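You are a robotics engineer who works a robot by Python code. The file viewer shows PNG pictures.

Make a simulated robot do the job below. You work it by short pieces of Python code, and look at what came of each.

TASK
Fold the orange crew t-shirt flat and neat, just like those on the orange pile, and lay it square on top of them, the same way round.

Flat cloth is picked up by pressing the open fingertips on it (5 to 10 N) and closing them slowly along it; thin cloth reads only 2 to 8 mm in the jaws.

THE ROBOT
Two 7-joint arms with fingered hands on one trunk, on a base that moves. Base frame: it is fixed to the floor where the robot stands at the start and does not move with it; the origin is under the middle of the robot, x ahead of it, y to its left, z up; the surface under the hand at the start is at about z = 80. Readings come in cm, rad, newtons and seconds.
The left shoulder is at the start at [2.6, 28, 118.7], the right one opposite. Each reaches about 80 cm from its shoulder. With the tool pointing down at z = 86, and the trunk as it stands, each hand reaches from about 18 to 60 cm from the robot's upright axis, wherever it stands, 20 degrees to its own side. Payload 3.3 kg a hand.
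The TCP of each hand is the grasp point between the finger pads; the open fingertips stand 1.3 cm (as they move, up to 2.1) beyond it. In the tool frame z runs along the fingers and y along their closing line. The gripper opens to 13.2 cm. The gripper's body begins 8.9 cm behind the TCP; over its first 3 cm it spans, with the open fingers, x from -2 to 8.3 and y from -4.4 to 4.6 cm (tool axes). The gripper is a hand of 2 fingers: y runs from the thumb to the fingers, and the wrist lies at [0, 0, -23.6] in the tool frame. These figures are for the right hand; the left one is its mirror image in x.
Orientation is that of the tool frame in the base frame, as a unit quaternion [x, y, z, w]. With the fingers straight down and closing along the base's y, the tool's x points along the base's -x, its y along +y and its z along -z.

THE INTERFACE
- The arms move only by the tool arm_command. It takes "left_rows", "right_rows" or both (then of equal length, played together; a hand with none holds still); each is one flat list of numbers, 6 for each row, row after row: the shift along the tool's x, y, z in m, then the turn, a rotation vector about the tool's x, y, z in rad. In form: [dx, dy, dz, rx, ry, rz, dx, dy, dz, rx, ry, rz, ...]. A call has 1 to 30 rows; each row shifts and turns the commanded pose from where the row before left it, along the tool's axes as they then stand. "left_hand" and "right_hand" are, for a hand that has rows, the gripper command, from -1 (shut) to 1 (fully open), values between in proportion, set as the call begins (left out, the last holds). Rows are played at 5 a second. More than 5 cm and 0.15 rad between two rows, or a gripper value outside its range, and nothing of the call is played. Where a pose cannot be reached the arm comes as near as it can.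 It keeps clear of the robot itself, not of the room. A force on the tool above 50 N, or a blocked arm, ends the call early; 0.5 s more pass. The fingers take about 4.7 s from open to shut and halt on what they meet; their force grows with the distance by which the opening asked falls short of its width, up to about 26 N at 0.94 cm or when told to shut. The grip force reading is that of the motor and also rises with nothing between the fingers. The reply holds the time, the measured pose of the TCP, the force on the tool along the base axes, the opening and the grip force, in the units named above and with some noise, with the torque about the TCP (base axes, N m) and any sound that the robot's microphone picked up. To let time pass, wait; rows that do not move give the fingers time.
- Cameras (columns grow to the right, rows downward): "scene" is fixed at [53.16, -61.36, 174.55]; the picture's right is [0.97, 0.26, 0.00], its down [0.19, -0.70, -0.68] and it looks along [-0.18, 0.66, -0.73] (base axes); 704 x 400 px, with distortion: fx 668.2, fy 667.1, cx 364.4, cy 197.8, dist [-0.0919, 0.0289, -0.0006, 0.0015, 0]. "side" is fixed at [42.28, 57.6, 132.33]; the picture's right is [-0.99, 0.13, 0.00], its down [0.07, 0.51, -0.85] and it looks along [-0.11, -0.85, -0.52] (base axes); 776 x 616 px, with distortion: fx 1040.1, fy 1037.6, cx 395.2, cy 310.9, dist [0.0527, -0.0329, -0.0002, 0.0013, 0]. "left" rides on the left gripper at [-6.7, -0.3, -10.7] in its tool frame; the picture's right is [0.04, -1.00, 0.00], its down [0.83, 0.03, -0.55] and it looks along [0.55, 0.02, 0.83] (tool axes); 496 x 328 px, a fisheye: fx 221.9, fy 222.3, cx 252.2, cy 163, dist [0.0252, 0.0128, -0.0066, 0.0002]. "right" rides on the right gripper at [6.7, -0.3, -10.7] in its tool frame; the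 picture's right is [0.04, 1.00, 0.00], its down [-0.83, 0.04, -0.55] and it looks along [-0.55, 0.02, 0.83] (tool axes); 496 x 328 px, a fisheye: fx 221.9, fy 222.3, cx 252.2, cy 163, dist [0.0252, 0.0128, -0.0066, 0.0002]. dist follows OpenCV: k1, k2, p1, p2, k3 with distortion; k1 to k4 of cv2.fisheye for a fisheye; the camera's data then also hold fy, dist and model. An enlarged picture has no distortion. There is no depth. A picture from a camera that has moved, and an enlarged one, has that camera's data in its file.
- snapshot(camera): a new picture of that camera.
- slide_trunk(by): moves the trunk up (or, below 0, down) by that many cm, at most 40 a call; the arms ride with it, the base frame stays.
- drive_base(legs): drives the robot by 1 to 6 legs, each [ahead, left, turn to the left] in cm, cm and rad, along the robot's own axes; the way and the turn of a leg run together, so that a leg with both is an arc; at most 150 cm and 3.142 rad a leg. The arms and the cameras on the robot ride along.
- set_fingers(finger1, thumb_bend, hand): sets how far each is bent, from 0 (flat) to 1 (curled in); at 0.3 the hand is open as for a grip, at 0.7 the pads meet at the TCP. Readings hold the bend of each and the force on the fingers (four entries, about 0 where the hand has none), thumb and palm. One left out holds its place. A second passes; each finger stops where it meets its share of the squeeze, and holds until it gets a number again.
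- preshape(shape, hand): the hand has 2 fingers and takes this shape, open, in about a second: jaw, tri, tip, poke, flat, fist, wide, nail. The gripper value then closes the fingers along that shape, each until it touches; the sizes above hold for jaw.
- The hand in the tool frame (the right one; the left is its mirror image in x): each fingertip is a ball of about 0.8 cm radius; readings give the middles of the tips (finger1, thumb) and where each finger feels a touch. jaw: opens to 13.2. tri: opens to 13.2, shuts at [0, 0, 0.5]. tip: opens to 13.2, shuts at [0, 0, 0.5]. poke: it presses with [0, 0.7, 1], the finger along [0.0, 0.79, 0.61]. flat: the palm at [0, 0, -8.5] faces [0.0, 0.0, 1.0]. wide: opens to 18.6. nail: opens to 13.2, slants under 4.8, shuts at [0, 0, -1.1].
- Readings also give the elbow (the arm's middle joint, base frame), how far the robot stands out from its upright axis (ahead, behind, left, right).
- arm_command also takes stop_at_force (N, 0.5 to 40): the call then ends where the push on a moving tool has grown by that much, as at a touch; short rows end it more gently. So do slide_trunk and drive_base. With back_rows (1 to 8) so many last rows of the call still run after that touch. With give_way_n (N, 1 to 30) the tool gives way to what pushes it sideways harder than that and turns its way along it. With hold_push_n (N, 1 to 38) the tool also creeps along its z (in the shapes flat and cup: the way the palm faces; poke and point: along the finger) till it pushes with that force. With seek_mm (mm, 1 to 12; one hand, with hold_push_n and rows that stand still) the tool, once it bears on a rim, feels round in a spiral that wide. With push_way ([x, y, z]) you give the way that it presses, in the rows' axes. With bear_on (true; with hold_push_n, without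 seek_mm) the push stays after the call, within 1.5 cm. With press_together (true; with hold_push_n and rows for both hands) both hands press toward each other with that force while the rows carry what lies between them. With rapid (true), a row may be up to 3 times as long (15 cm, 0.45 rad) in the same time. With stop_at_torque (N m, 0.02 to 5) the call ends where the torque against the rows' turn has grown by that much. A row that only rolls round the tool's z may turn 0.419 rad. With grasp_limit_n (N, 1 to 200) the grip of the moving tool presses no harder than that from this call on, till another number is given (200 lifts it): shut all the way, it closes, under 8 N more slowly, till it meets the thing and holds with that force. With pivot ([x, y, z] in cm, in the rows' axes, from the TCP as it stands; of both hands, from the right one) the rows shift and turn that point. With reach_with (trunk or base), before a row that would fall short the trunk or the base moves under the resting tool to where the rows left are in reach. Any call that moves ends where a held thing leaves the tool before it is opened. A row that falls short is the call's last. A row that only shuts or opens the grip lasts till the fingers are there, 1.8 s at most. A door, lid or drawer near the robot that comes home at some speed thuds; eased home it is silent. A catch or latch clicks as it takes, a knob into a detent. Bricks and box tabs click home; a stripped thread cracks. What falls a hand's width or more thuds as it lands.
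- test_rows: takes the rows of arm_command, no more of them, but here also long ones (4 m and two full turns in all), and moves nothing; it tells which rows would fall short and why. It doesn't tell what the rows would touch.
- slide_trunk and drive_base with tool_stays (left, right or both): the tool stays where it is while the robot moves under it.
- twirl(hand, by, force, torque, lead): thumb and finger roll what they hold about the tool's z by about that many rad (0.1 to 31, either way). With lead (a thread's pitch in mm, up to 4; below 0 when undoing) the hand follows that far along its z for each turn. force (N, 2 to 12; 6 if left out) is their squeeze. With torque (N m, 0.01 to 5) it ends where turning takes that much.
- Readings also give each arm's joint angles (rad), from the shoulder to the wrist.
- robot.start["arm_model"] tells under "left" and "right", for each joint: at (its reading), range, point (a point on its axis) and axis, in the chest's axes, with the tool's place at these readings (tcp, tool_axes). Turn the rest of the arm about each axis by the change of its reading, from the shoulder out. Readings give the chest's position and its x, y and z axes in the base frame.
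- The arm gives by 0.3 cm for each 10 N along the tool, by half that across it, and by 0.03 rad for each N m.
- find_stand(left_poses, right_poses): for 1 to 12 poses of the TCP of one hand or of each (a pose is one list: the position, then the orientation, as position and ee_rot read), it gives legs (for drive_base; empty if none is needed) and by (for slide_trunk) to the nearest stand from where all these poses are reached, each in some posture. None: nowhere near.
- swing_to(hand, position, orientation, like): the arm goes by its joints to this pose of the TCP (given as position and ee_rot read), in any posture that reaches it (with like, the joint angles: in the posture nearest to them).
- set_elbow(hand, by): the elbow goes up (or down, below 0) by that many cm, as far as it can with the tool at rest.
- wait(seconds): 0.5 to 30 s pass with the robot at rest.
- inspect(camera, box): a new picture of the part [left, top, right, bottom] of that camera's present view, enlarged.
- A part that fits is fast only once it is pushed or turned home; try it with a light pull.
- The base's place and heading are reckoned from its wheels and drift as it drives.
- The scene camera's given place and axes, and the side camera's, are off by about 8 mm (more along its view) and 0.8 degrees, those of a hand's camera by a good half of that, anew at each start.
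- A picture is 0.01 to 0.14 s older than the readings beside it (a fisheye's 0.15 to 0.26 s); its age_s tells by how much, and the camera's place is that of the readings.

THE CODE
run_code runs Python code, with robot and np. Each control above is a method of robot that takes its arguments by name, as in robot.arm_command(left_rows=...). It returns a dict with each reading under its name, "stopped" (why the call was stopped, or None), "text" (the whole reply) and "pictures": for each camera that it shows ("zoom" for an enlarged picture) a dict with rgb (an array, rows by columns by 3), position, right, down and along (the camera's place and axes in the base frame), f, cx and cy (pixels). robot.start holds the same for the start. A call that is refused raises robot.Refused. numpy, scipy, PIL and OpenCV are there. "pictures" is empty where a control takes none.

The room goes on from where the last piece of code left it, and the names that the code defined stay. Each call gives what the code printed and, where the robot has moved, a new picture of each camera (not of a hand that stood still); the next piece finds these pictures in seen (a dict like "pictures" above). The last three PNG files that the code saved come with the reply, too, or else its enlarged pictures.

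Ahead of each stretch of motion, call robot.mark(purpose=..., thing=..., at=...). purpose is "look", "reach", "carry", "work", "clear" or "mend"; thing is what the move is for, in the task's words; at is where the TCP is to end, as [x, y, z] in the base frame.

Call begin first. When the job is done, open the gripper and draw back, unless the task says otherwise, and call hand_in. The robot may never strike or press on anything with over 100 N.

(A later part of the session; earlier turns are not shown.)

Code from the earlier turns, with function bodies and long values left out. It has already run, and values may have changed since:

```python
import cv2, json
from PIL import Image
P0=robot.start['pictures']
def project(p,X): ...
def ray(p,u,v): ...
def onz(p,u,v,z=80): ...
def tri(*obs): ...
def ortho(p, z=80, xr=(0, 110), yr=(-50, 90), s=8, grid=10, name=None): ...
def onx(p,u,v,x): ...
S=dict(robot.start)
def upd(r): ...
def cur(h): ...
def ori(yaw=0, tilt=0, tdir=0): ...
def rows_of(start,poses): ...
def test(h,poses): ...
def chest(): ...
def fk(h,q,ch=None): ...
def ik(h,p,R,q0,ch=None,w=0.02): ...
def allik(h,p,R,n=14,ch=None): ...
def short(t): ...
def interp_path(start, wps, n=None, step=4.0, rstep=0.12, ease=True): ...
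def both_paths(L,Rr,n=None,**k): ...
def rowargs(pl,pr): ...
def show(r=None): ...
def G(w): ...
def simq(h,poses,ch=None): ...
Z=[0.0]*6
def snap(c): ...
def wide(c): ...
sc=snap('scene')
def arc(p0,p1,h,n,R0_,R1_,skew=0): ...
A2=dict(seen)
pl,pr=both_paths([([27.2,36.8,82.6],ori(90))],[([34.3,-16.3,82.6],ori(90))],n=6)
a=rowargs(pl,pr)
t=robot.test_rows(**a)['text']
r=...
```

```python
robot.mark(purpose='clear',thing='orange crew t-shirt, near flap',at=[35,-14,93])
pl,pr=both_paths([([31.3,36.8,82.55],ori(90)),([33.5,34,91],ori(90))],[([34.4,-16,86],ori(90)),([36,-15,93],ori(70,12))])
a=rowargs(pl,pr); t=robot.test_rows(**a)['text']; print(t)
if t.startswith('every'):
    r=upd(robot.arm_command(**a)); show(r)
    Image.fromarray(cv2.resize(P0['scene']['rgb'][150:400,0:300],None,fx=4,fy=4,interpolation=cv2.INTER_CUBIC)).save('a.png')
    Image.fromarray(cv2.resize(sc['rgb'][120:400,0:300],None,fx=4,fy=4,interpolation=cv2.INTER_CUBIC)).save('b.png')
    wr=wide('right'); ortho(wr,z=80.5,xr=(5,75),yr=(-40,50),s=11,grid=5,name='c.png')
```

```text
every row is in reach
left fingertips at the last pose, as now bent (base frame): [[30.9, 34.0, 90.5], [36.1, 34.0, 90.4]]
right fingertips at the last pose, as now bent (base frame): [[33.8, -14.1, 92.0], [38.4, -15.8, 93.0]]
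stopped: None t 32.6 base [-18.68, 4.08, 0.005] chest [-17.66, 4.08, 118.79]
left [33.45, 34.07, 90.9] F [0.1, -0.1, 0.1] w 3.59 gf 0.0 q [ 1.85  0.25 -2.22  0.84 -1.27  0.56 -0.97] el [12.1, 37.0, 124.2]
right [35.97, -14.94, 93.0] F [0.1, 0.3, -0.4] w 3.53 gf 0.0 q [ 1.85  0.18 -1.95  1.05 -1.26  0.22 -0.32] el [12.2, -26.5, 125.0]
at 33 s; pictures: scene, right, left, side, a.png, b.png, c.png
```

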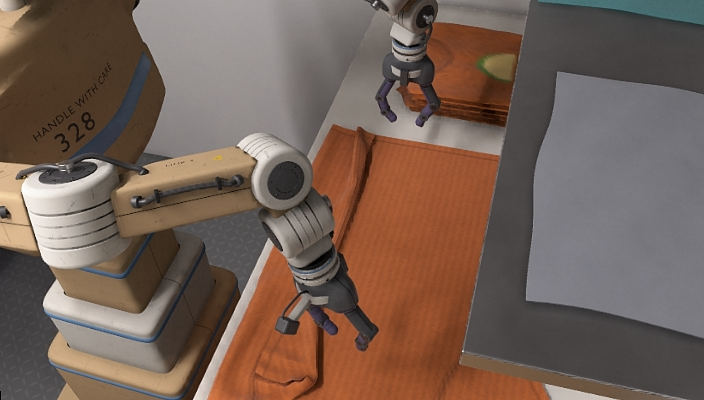

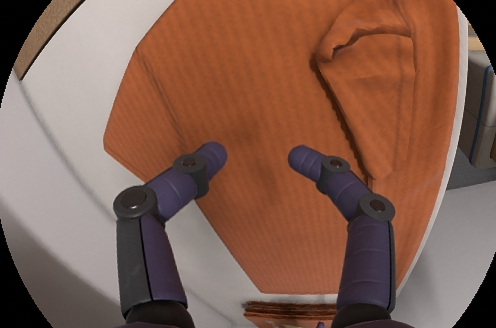

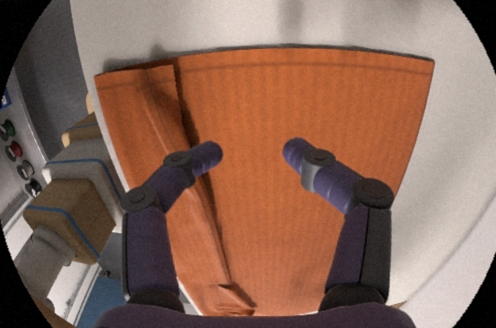

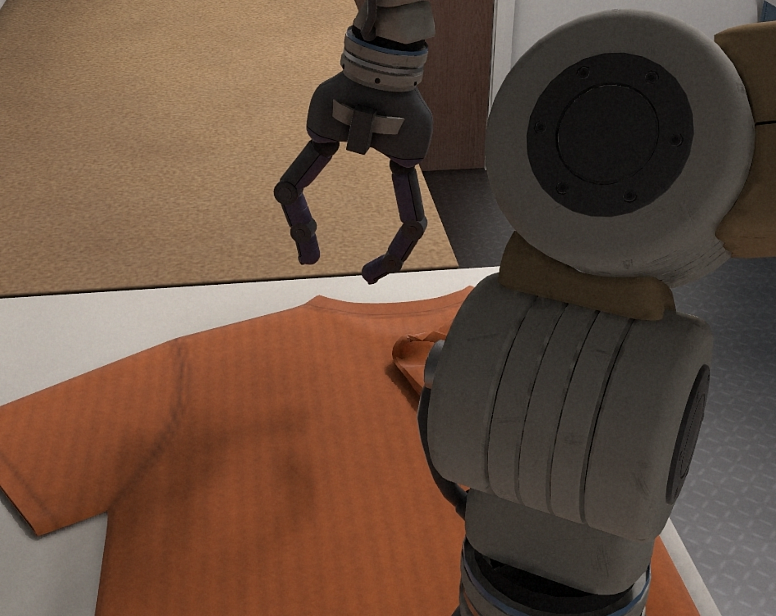

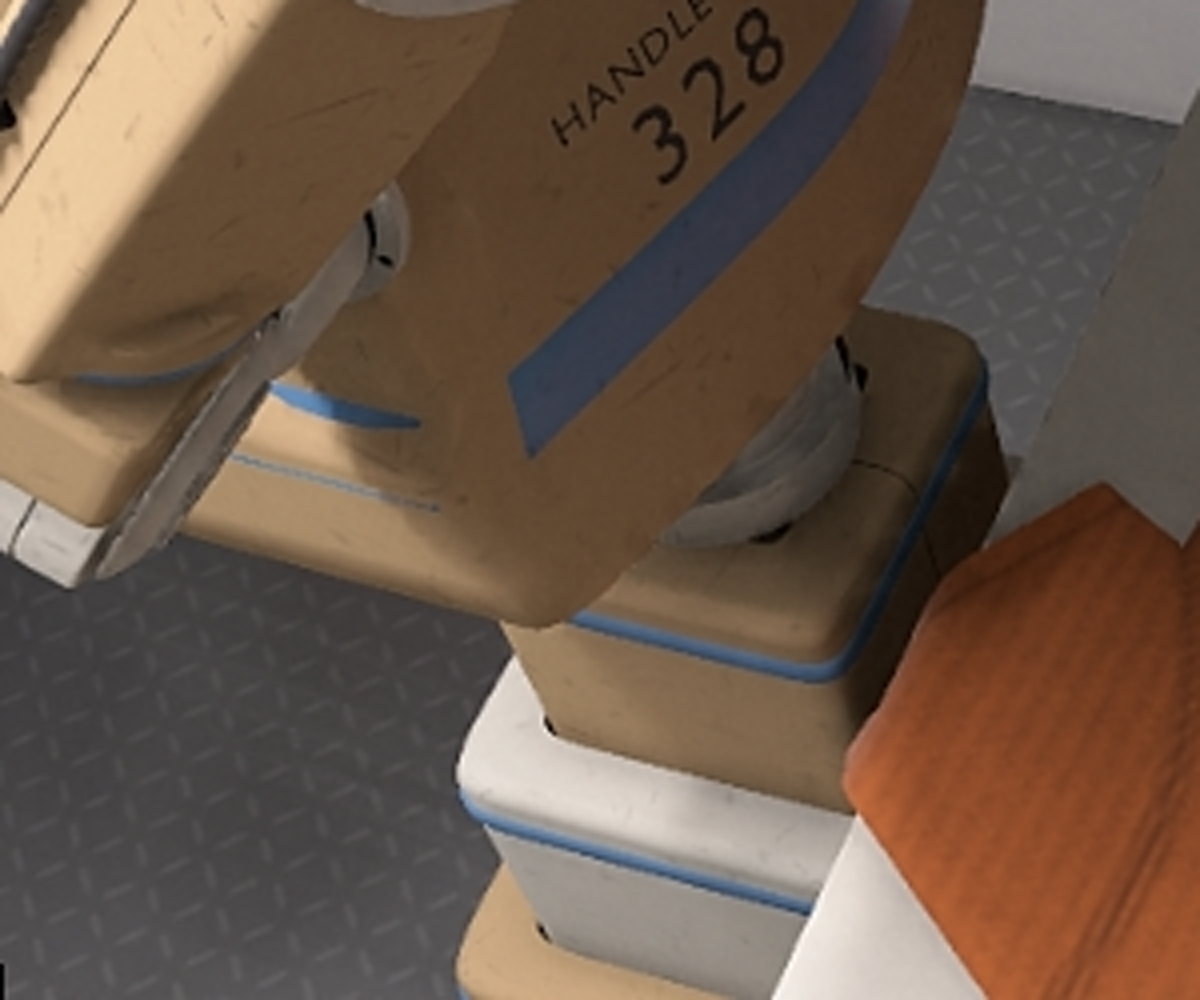

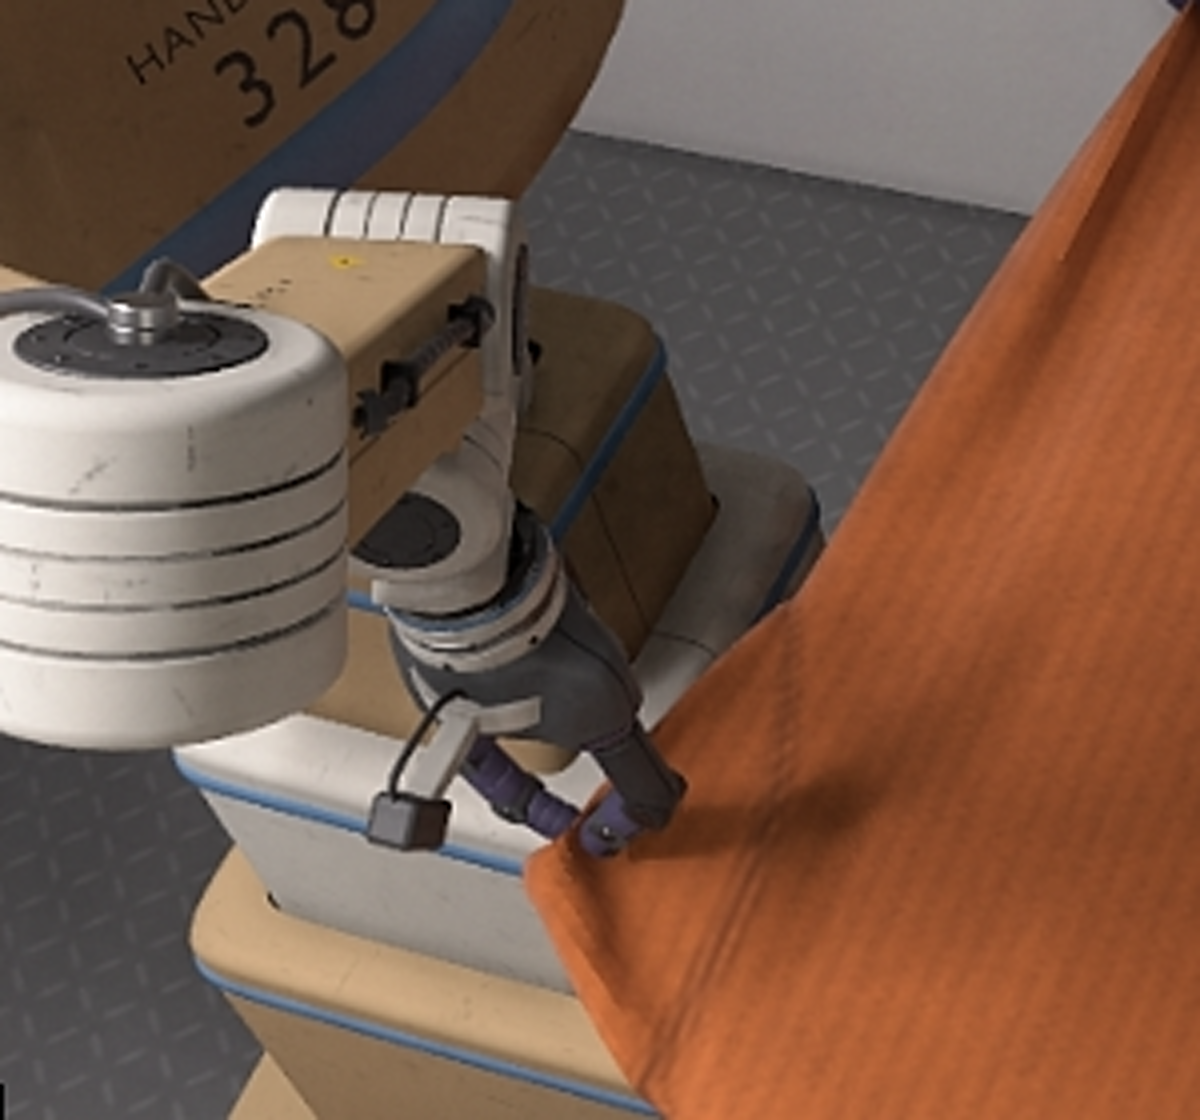

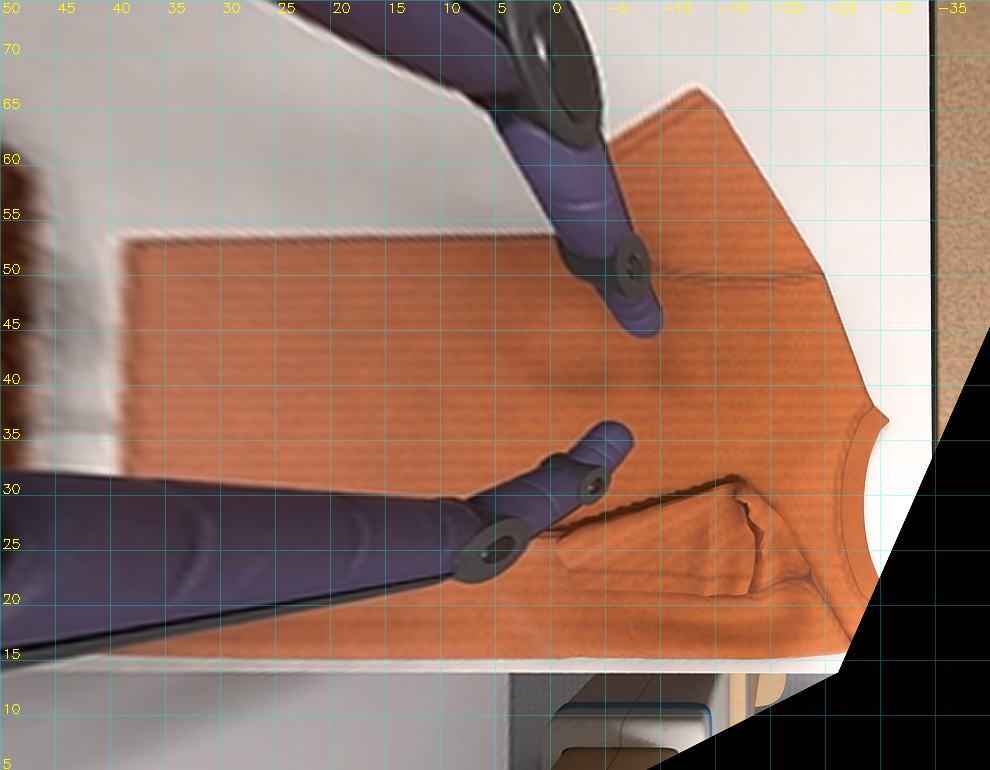

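```python
def shifted(p,d):
    q=dict(p); q['position']=np.array(p['position'])-np.array(d); return q
scb=shifted(sc,[-18.7-0.11,4.08+0.1,0])
for nm,a_,b_ in [('top stage front-left',(985,370),(662,355)),('seam',(918,490),(590,475)),('3',(665,180),(250,125)),('white rear corner',(460,790),(175,755))]:
    print(nm,tri((P0['scene'],a_[0]/4,a_[1]/4+150),(scb,b_[0]/4,b_[1]/4+120)))
print('white front',onz(sc,818/4,500/4+120,62), onz(sc,818/4,500/4+120,66))
zz=robot.inspect(camera='right',box=[290,0,450,200]); zz=robot.inspect(camera='left',box=[90,50,290,328]); zz=robot.inspect(camera='scene',box=[220,290,380,400])
```

```text
top stage front-left (array([11.86420034,  8.3258356 , 78.98393053]), [0.19, 0.19])
seam (array([10.51078652,  2.37964016, 76.60267016]), [0.38, 0.38])
3 (array([ 12.22552831, -10.05484004, 110.77505934]), [0.11, 0.11])
white rear corner (array([ -9.85479409, -11.0847515 ,  63.13740025]), [0.12, 0.12])
white front [-4.22256882 17.88457771 62.        ] [-2.18320609 15.06824443 66.        ]
at 33 s; pictures: 077_zoom.png, 078_zoom.png, 079_zoom.png
```

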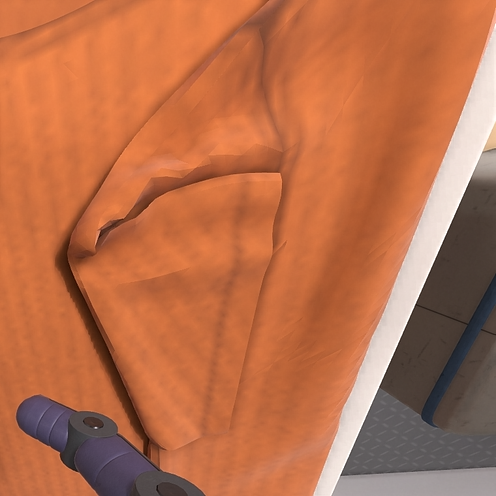

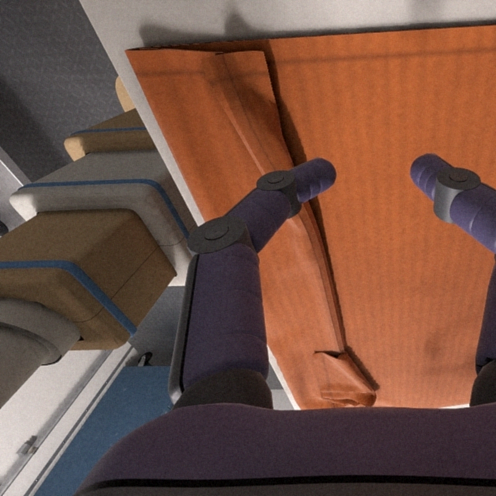

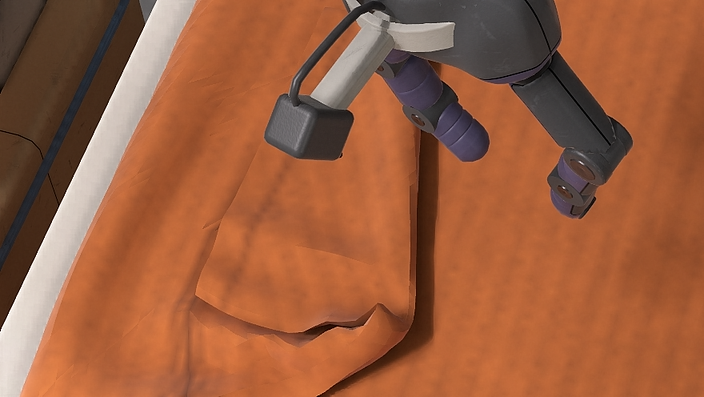

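```python
robot.mark(purpose='reach',thing='orange crew t-shirt, far sleeve and hem corner',at=[64.6,-11.4,82])
r=upd(robot.slide_trunk(by=-6)); show(r); print(S['chest axes'])
r=upd(robot.drive_base(legs=[[18.2,0,0]])); show(r)
```

```text
stopped: None t 33.9 base [-18.68, 4.08, 0.005] chest [-17.27, 4.05, 112.8]
left [33.43, 34.04, 84.97] F [-0.2, 0.0, -0.1] w 3.59 gf 0.1 q [ 1.85  0.27 -2.14  0.86 -1.33  0.49 -0.99] el [12.4, 37.7, 118.0]
right [35.93, -14.97, 87.1] F [-0.2, 0.4, -0.4] w 3.53 gf 0.0 q [ 1.76  0.21 -1.68  1.   -1.43  0.01 -0.43] el [13.0, -27.2, 116.7]
[[0.9986, 0.0005, -0.0528], [-0.0005, 1.0, -0.0003], [0.0528, 0.0003, 0.9986]]
stopped: None t 36.3 base [-0.97, 4.31, 0.003] chest [0.66, 4.03, 112.8]
left [51.31, 34.01, 84.93] F [0.0, -0.1, 0.0] w 3.59 gf 0.0 q [ 1.85  0.27 -2.14  0.86 -1.33  0.5  -0.99] el [30.3, 37.6, 118.0]
right [53.87, -14.96, 86.98] F [0.2, 0.2, -0.5] w 3.53 gf 0.1 q [ 1.76  0.2  -1.68  1.   -1.43  0.02 -0.43] el [30.9, -27.1, 116.7]
at 36 s; pictures: scene, right, left, side
```

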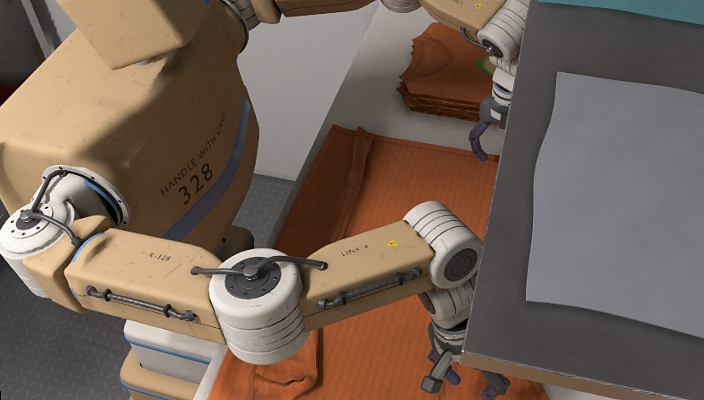

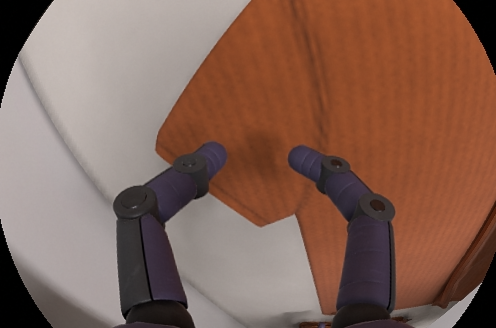

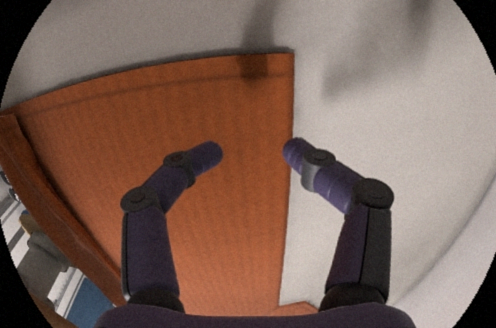

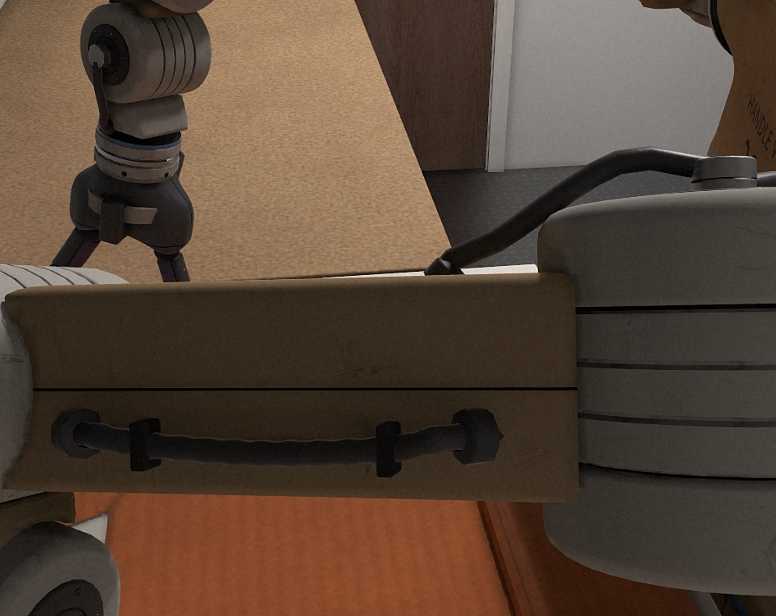

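```python
A3=dict(seen)
ortho(A3['right'],z=80.3,xr=(45,75),yr=(-28,7),s=24,grid=5,name='a.png')
ortho(A3['left'],z=80.3,xr=(35,65),yr=(20,45),s=24,grid=5,name='b.png')
print(onz(A3['left'],293.5,53.5,80.3),onz(A3['right'],155.5,150,80.3),onz(A3['right'],261,226,80.3),onz(A3['right'],296,214,80.3))
for tl in (35,40,45):
    pl,pr=both_paths([([52.2,36.9,82],ori(90))],[([62,-12,85],ori(35,tl-5,30)),([64.6,-11.4,81.5],ori(30,tl,30))])
    print(tl,short(robot.test_rows(**rowargs(pl,pr))['text']),simq('right',pr)[-1])
```

```text
[54.27974863 39.09168937 80.3       ] [ 67.13872856 -13.50062513  80.3       ] [58.78255821 -0.23288661 80.3       ] [53.98633926 -2.08590978 80.3       ]
35 every row is in reach (array([ 1.47168602,  0.22814849, -1.50619666,  0.73393877, -0.86993193,
       -0.08308123, -0.09058071]), np.float64(4.316046209384858e-06))
40 every row is in reach (array([ 1.41266219,  0.33521318, -1.46901063,  0.92663356, -0.76858362,
       -0.167308  , -0.07547426]), np.float64(2.5875126732291698e-06))
45 every row is in reach (array([ 1.35317338,  0.4130339 , -1.44992887,  1.05746896, -0.65278717,
       -0.22041091, -0.0899475 ]), np.float64(2.534545626173451e-06))
at 36 s; pictures: scene, side, a.png, b.png
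```

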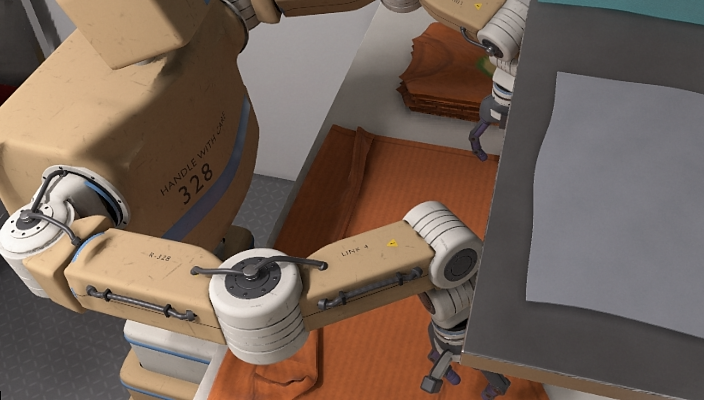

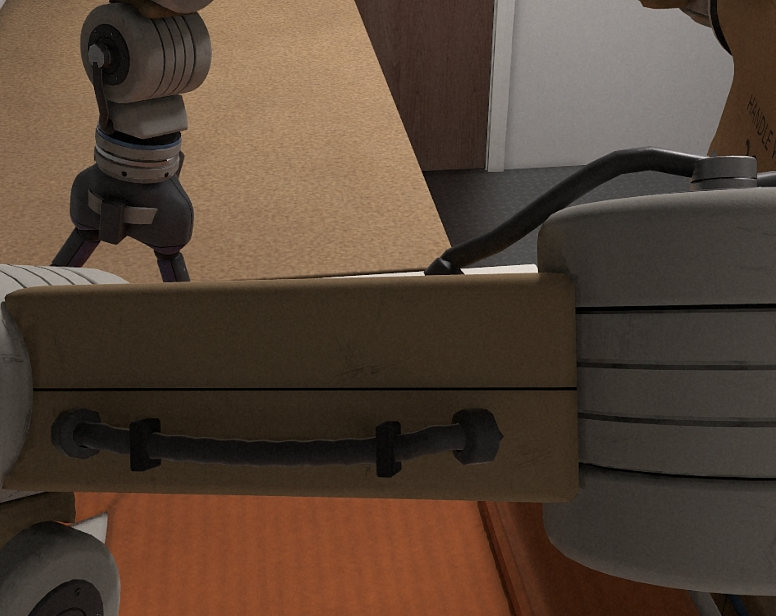

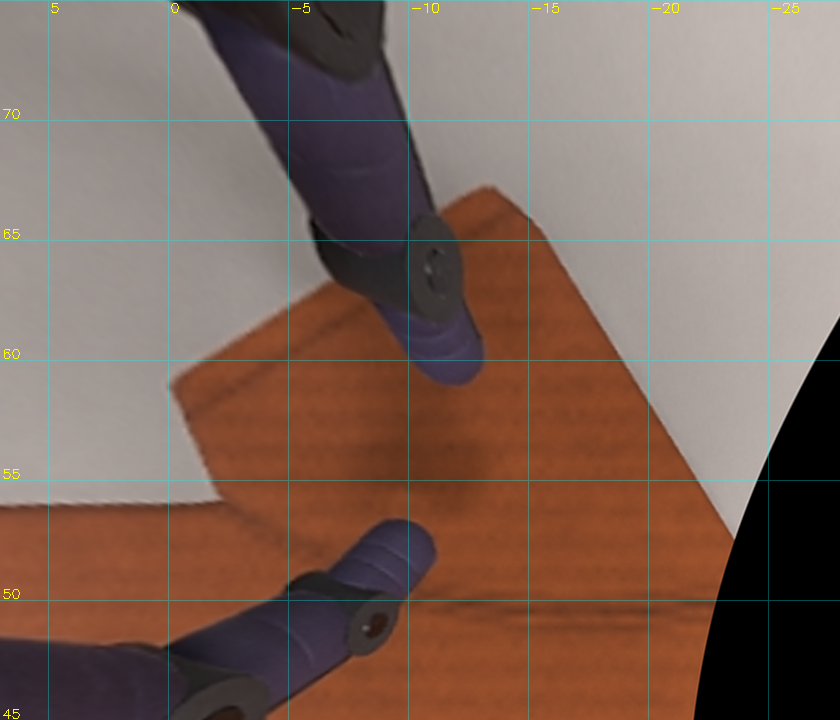

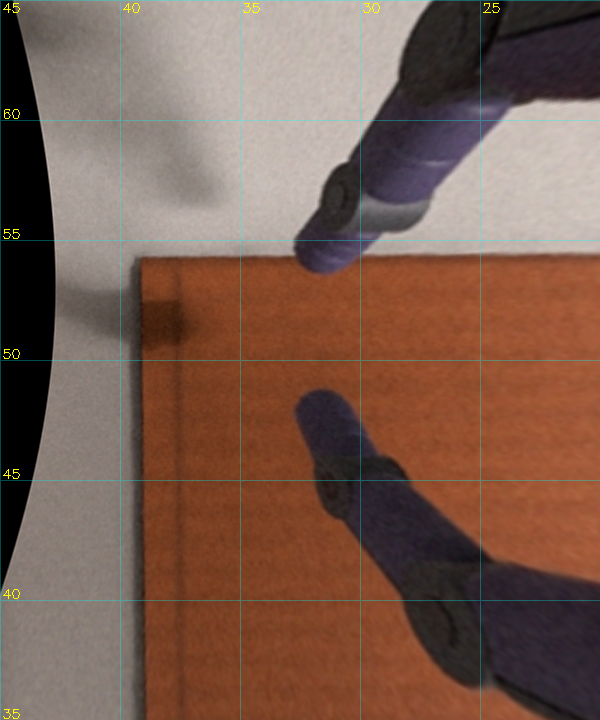

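```python
robot.mark(purpose='reach',thing='orange crew t-shirt, far sleeve and hem corner',at=[63.95,-11.4,81.5])
RR=ori(31.5,35,31.5)
pl,pr=both_paths([([51.6,37.2,82.6],ori(90))],[([63.95,-11.4,82.5],RR)])
r=upd(robot.arm_command(**rowargs(pl,pr),left_hand=G(3.0),right_hand=G(3.2))); show(r)
pl,pr=both_paths([([51.6,37.2,81.2],ori(90))],[([63.95,-11.4,81.1],RR)],n=5,ease=False)
r=upd(robot.arm_command(**rowargs(pl,pr),stop_at_force=3)); show(r)
```

```text
stopped: None t 38.7 base [-0.98, 4.31, 0.003] chest [0.66, 4.05, 112.56]
left [51.6, 37.22, 82.64] F [0.0, -0.2, 0.0] w 2.86 gf 0.0 q [ 1.81  0.31 -2.19  0.8  -1.28  0.52 -1.06] el [30.3, 38.7, 116.4]
right [63.97, -11.34, 82.47] F [0.4, 0.8, -0.7] w 3.28 gf 0.0 q [ 1.53  0.29 -1.59  0.87 -0.87 -0.05  0.01] el [30.7, -29.5, 109.9]
stopped: stopped in row 5 (left hand): the force on the tool changed by as much as was asked; the commanded pose now lies on the row's line, as far along as the tool got t 40.3 base [-0.99, 4.31, 0.003] chest [0.63, 4.02, 112.56]
left [51.56, 37.14, 81.63] F [0.3, 0.1, 1.1] w 2.94 gf 0.0 q [ 1.79  0.32 -2.18  0.81 -1.26  0.49 -1.05] el [30.3, 39.0, 115.8]
right [64.0, -11.45, 81.47] F [0.6, 0.7, 0.1] w 3.23 gf 0.1 q [ 1.51  0.29 -1.59  0.88 -0.84 -0.06  0.  ] el [30.6, -29.6, 109.2]
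at 40 s; pictures: scene, right, left, side
```

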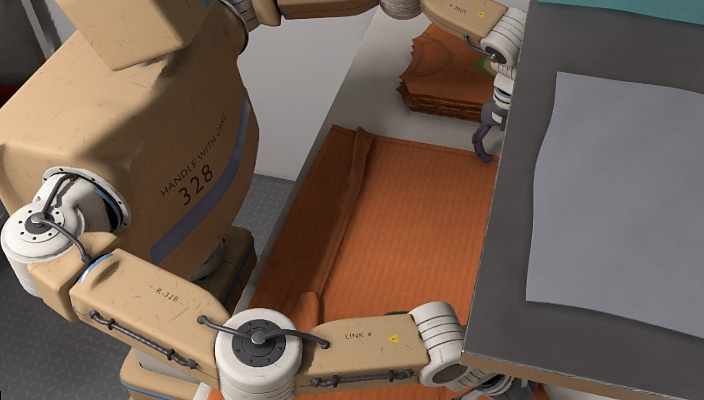

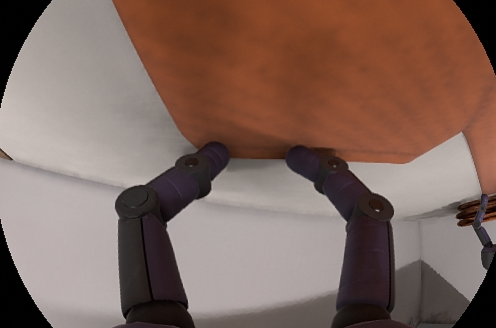

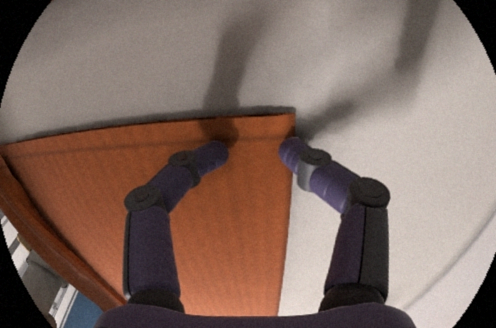

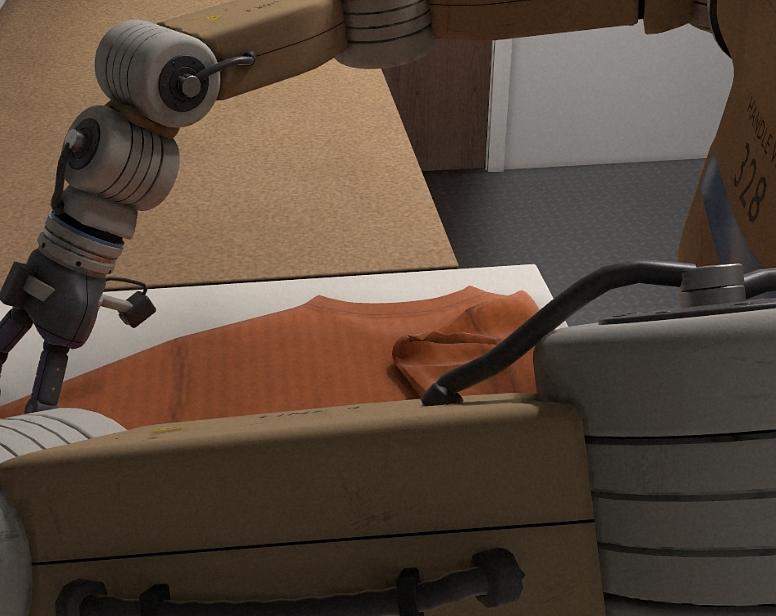

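```python
robot.mark(purpose='work',thing='orange crew t-shirt, pinch the far side',at=[63.95,-11.4,81.4])
r=upd(robot.arm_command(left_rows=Z*4,right_rows=Z*4,hold_push_n=5.5)); show(r)
r=upd(robot.arm_command(left_rows=Z*6,right_rows=Z*6,hold_push_n=5.5,left_hand=-1,right_hand=-1)); show(r)
print(S['left_fingertips'],S['right_fingertips'])
zz=robot.inspect(camera='left',box=[190,100,320,200]); zz=robot.inspect(camera='right',box=[190,100,320,200])
```

```text
stopped: None t 41.3 base [-0.99, 4.31, 0.003] chest [0.53, 4.0, 112.57]
left [51.55, 37.15, 81.53] F [0.0, -0.2, 4.8] w 3.09 gf 0.0 q [ 1.78  0.31 -2.18  0.8  -1.26  0.5  -1.05] el [30.3, 38.8, 115.6]
right [64.13, -11.36, 81.41] F [-0.7, 0.6, 4.3] w 3.2 gf 0.2 q [ 1.5   0.28 -1.6   0.85 -0.83 -0.05 -0.01] el [30.7, -29.3, 109.2]
stopped: None t 44.7 base [-0.99, 4.31, 0.003] chest [0.48, 4.0, 112.57]
left [51.54, 37.16, 81.58] F [-0.7, -0.4, 5.9] w 0.0 gf 25.8 q [ 1.78  0.31 -2.18  0.8  -1.26  0.5  -1.05] el [30.3, 38.8, 115.6]
right [64.29, -11.25, 81.33] F [-0.3, 0.5, 6.7] w 0.52 gf 26.0 q [ 1.5   0.27 -1.6   0.83 -0.83 -0.05 -0.01] el [30.7, -29.0, 109.1]
[[-0.02, 1.08, 0.45], [0.01, -0.49, 0.54]] [[0.05, 1.54, 0.35], [0.03, -0.28, 0.29]]
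at 45 s; pictures: scene, right, left, side, 092_zoom.png, 093_zoom.png
```

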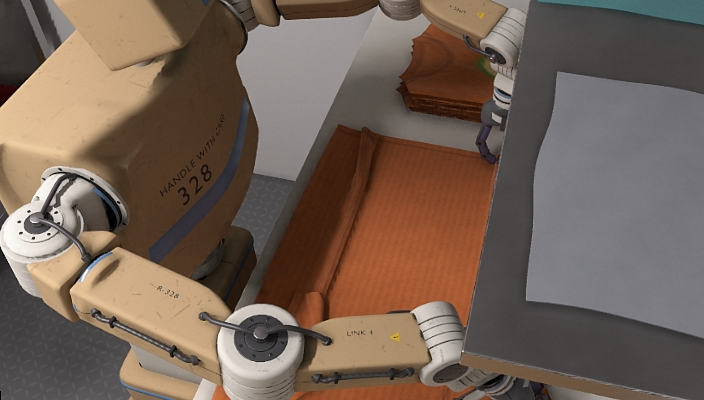

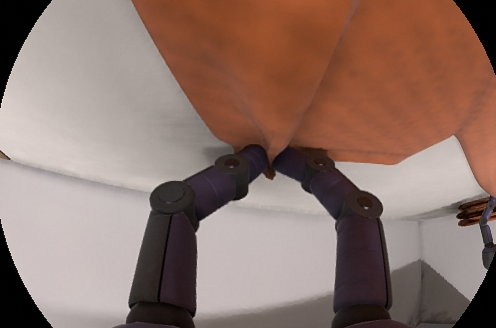

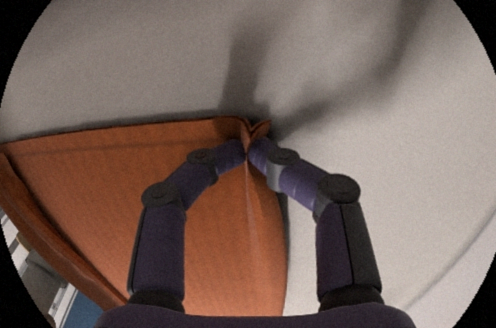

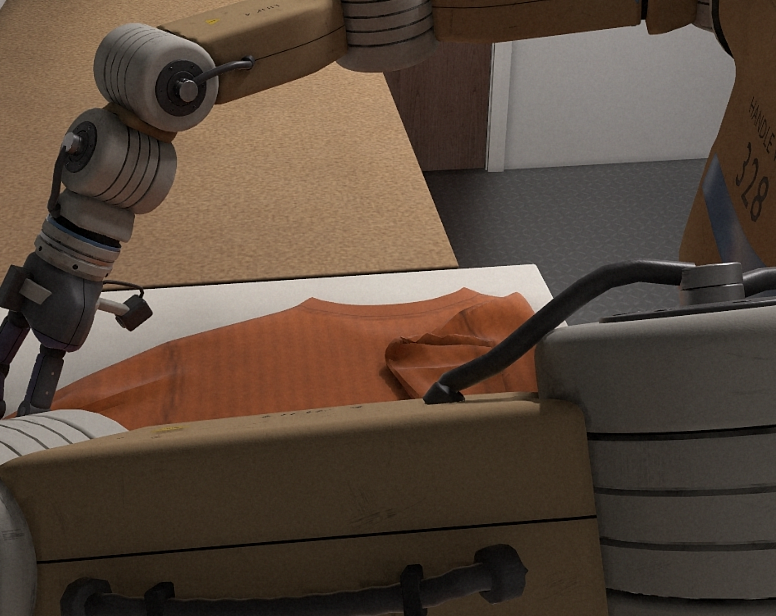

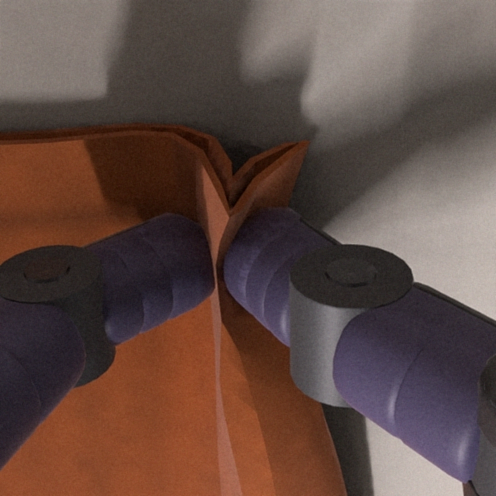

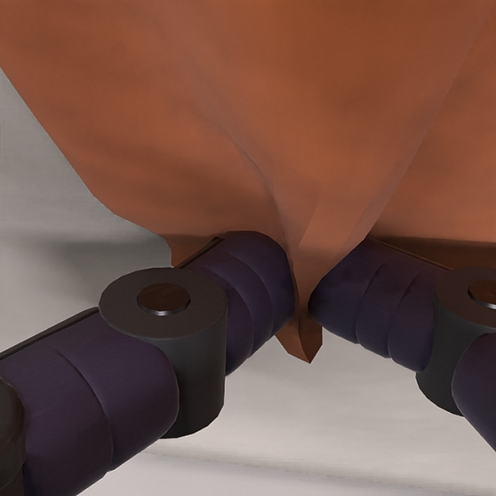

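```python
n=26
pl=arc(cur('left')[0],[38.0,37.2,83.0],5.0,n,cur('left')[1],ori(90))
ok=None
for tl in (20,12,6,0):
    pr=arc(cur('right')[0],[24.5,-11.4,84.3],17.0,n,cur('right')[1],ori(-20,tl,-20))
    a=rowargs(pl,pr); t=robot.test_rows(**a)['text']; print(tl,short(t))
    if t.startswith('every'): ok=tl; break
qs=simq('right',pr); print([ (fk('right',q)[2][5].round(0).tolist()) for q,e in qs[::3]])
if ok is not None:
    robot.mark(purpose='work',thing='orange crew t-shirt, fold the far side in',at=[24.5,-11.4,84.3])
    r=upd(robot.arm_command(**a)); show(r)
```

```text
20 right hand would fall short: row 19, 20, 21, 22, 23, 24, 25 (row 19: joint 4 at its end (1 is at the shoulder); short by 0.6 cm and 0.0 rad; the last pose is in reach with the trunk moved by 10.0 cm; with reach_with the robot looks for a place from which the rows are in reach)
12 right hand would fall short: row 22 (row 22: joint 1, 4 at its end (1 is at the shoulder); short by 2.5 cm and 0.035 rad; another posture of the arm reaches the last pose; with reach_with the robot looks for a place from which the rows are in reach)
6 every row is in reach
[[53.0, -18.0, 101.0], [52.0, -17.0, 106.0], [49.0, -16.0, 114.0], [43.0, -15.0, 119.0], [36.0, -13.0, 122.0], [29.0, -12.0, 122.0], [24.0, -12.0, 118.0], [22.0, -11.0, 112.0], [22.0, -11.0, 108.0]]
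stopped: None t 51.0 base [-0.99, 4.31, 0.003] chest [0.5, 4.09, 112.49]
left [38.12, 37.1, 82.79] F [0.0, -0.2, 0.2] w 0.0 gf 26.5 q [ 2.02  0.76 -2.15  1.85 -1.21  0.19 -0.52] el [23.6, 50.3, 120.0]
right [24.53, -11.44, 84.18] F [0.0, 0.1, 0.0] w 0.39 gf 11.9 q [ 2.06  0.17 -1.92  2.46 -1.16  0.03  2.57] el [28.8, -26.3, 124.2]
at 51 s; pictures: scene, right, left, side
```

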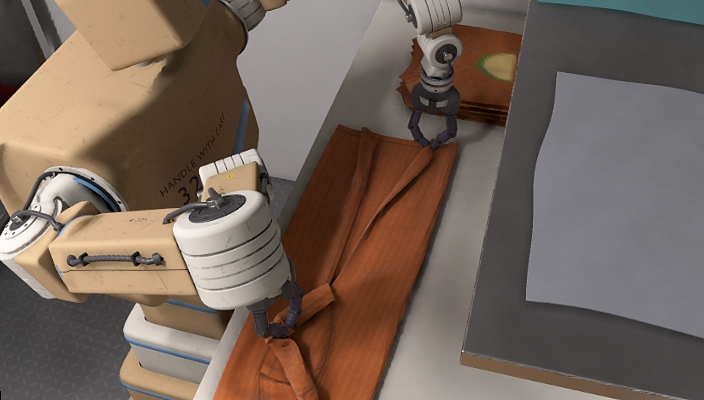

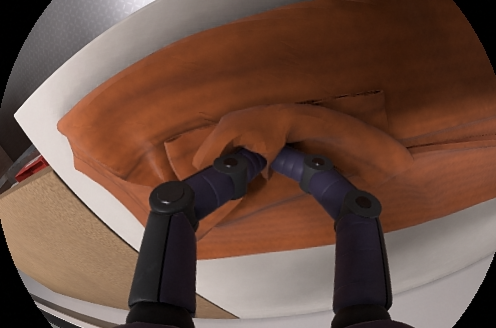

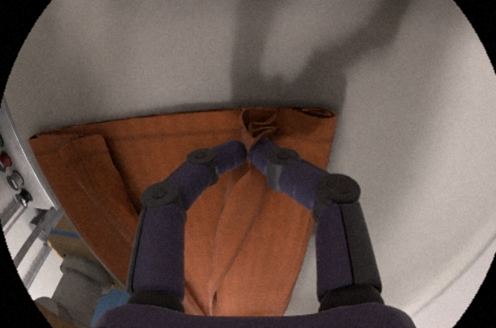

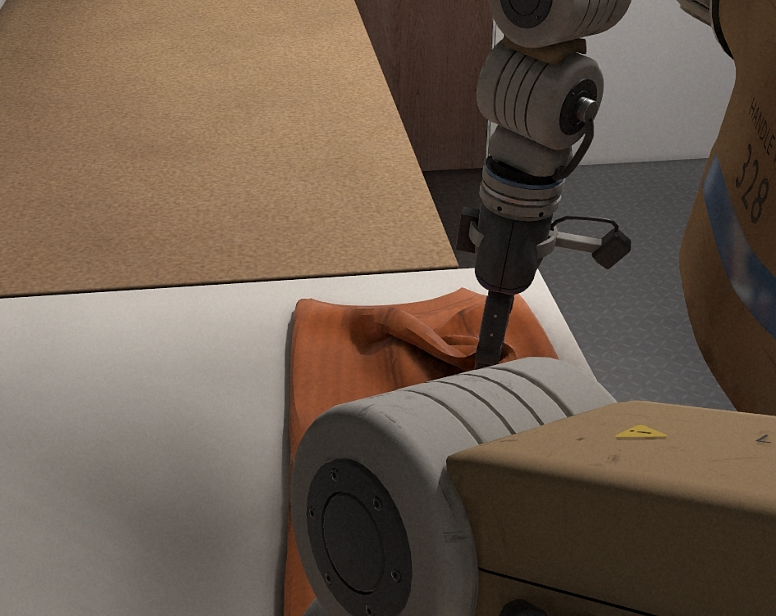

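```python
A4=dict(seen)
wr=wide('right'); wl=wide('left')
ortho(A4['scene'],z=80.7,xr=(5,60),yr=(-35,50),s=12,grid=5,name='a.png')
ortho(wr,z=80.7,xr=(5,60),yr=(-40,30),s=14,grid=5,name='b.png')
ortho(A4['side'],z=80.7,xr=(5,60),yr=(-40,15),s=14,grid=5,name='c.png');
print(onz(A4['left'],336,113,80.7),onz(A4['left'],30,138,80.7),onz(A4['left'],290,315,80.7))
```

```text
[43.51306159 38.81610313 80.7       ] [17.83729313 38.73514446 80.7       ] [43.53806687  2.72418139 80.7       ]
at 51 s; pictures: a.png, b.png, c.png
```

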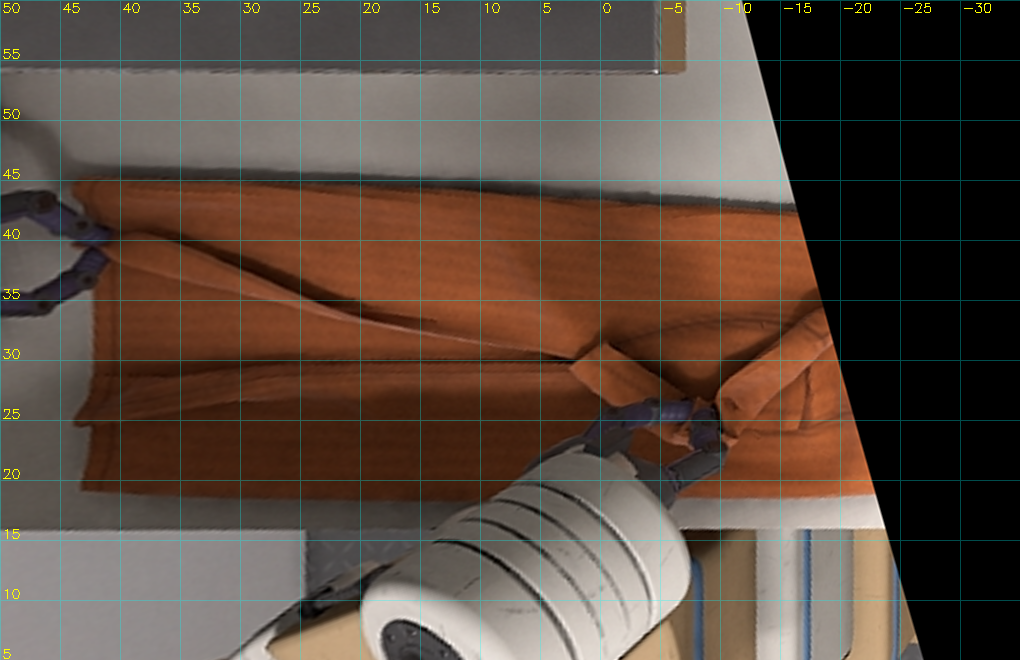

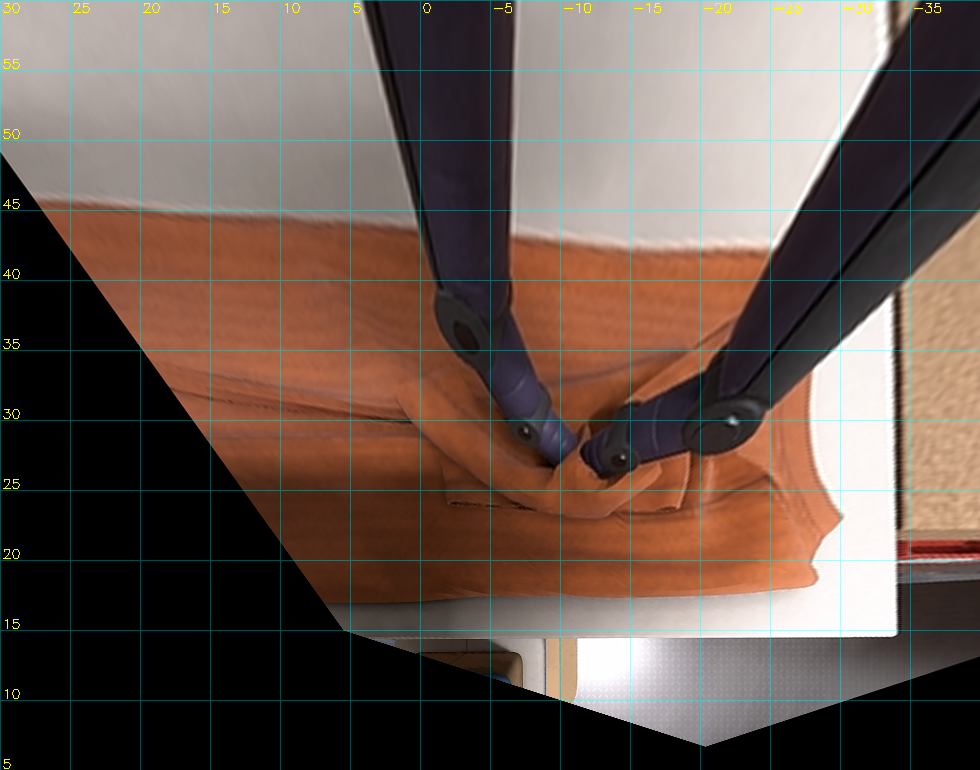

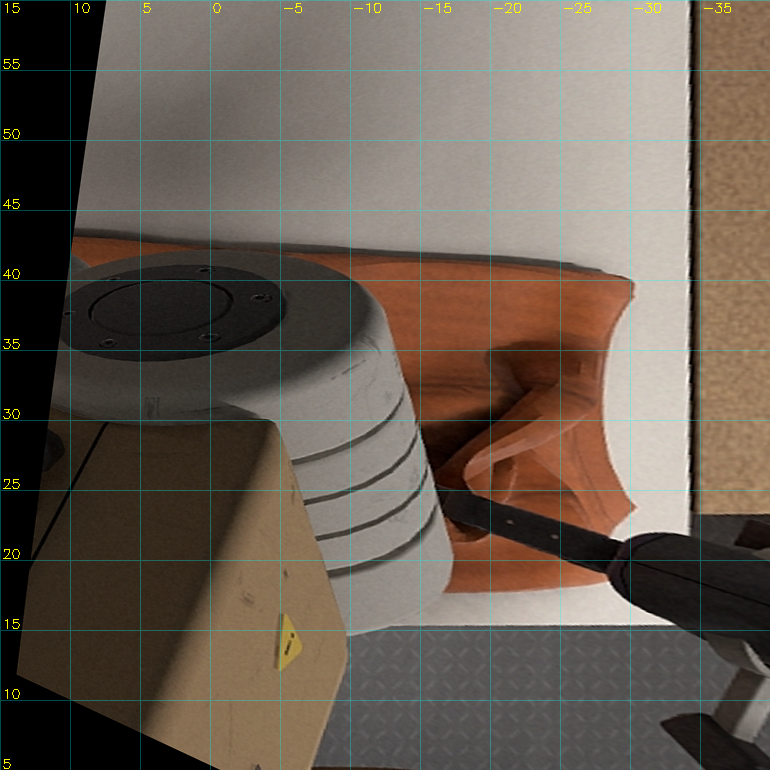

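```python
robot.mark(purpose='mend',thing='orange crew t-shirt, far fold too deep',at=[46,-12,96])
pl,pr=both_paths([([40,37.1,85.5],ori(90)),([43.5,37.1,86.8],ori(90)),([46.5,37.1,86.3],ori(90))],
                 [([29,-11.8,92.5],ori(-10,14,-10)),([38,-12,98.0],ori(5,24,5)),([48,-12,97],ori(15,30,15))],n=14)
a=rowargs(pl,pr); t=robot.test_rows(**a)['text']; print(short(t))
qs=simq('right',pr); print([ (fk('right',q)[2][5].round(0).tolist()) for q,e in qs[::2]])
if t.startswith('every'):
    r=upd(robot.arm_command(**a)); show(r)
```

```text
every row is in reach
[[22.0, -10.0, 108.0], [22.0, -11.0, 112.0], [23.0, -11.0, 116.0], [26.0, -12.0, 119.0], [28.0, -13.0, 120.0], [32.0, -14.0, 119.0], [36.0, -15.0, 118.0]]
stopped: None t 54.4 base [-0.99, 4.31, 0.003] chest [0.54, 4.04, 112.62]
left [46.52, 37.04, 86.29] F [-0.2, -0.4, 0.1] w 0.0 gf 26.2 q [ 2.01  0.52 -2.18  1.34 -1.24  0.42 -0.79] el [27.0, 44.6, 121.2]
right [48.04, -12.14, 96.94] F [0.2, 0.9, -1.0] w 0.34 gf 11.8 q [ 2.22  0.45 -1.94  1.92 -1.1  -0.02  1.22] el [25.2, -34.4, 127.2]
at 55 s; pictures: scene, right, left, side
```

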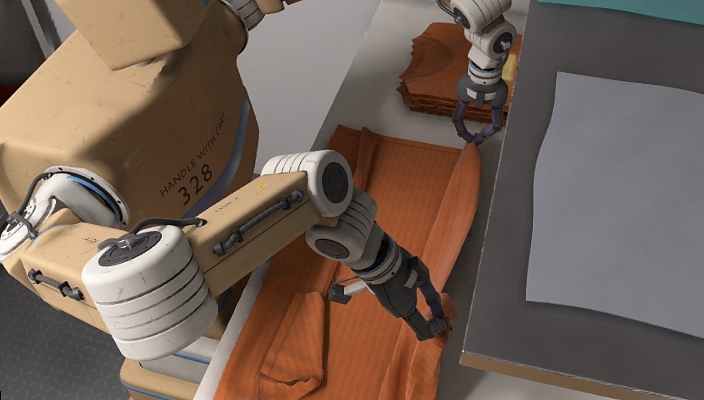

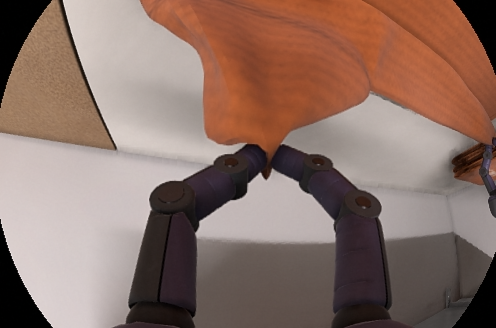

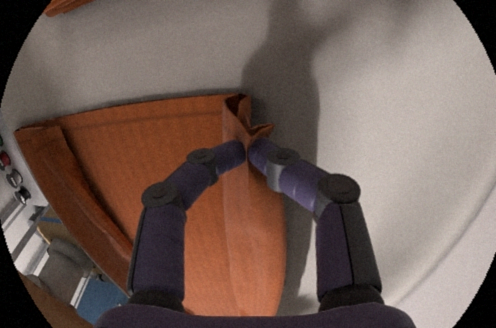

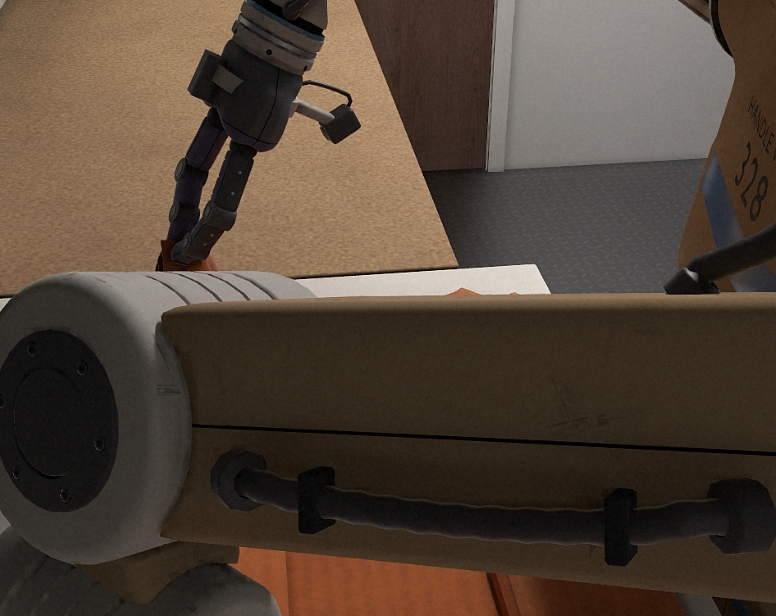

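```python
wr=wide('right')
zz=robot.inspect(camera='left',box=[170,60,330,328]); zz=robot.inspect(camera='scene',box=[330,130,500,400])
Image.fromarray(cv2.resize(wr['rgb'],None,fx=2,fy=2,interpolation=cv2.INTER_CUBIC)).save('a.png')
Image.fromarray(zz['pictures']['zoom']['rgb']).save('b.png')
Image.fromarray(robot.inspect(camera='left',box=[190,70,300,180])['pictures']['zoom']['rgb']).save('c.png')
```

```text
at 55 s; pictures: a.png, b.png, c.png
```

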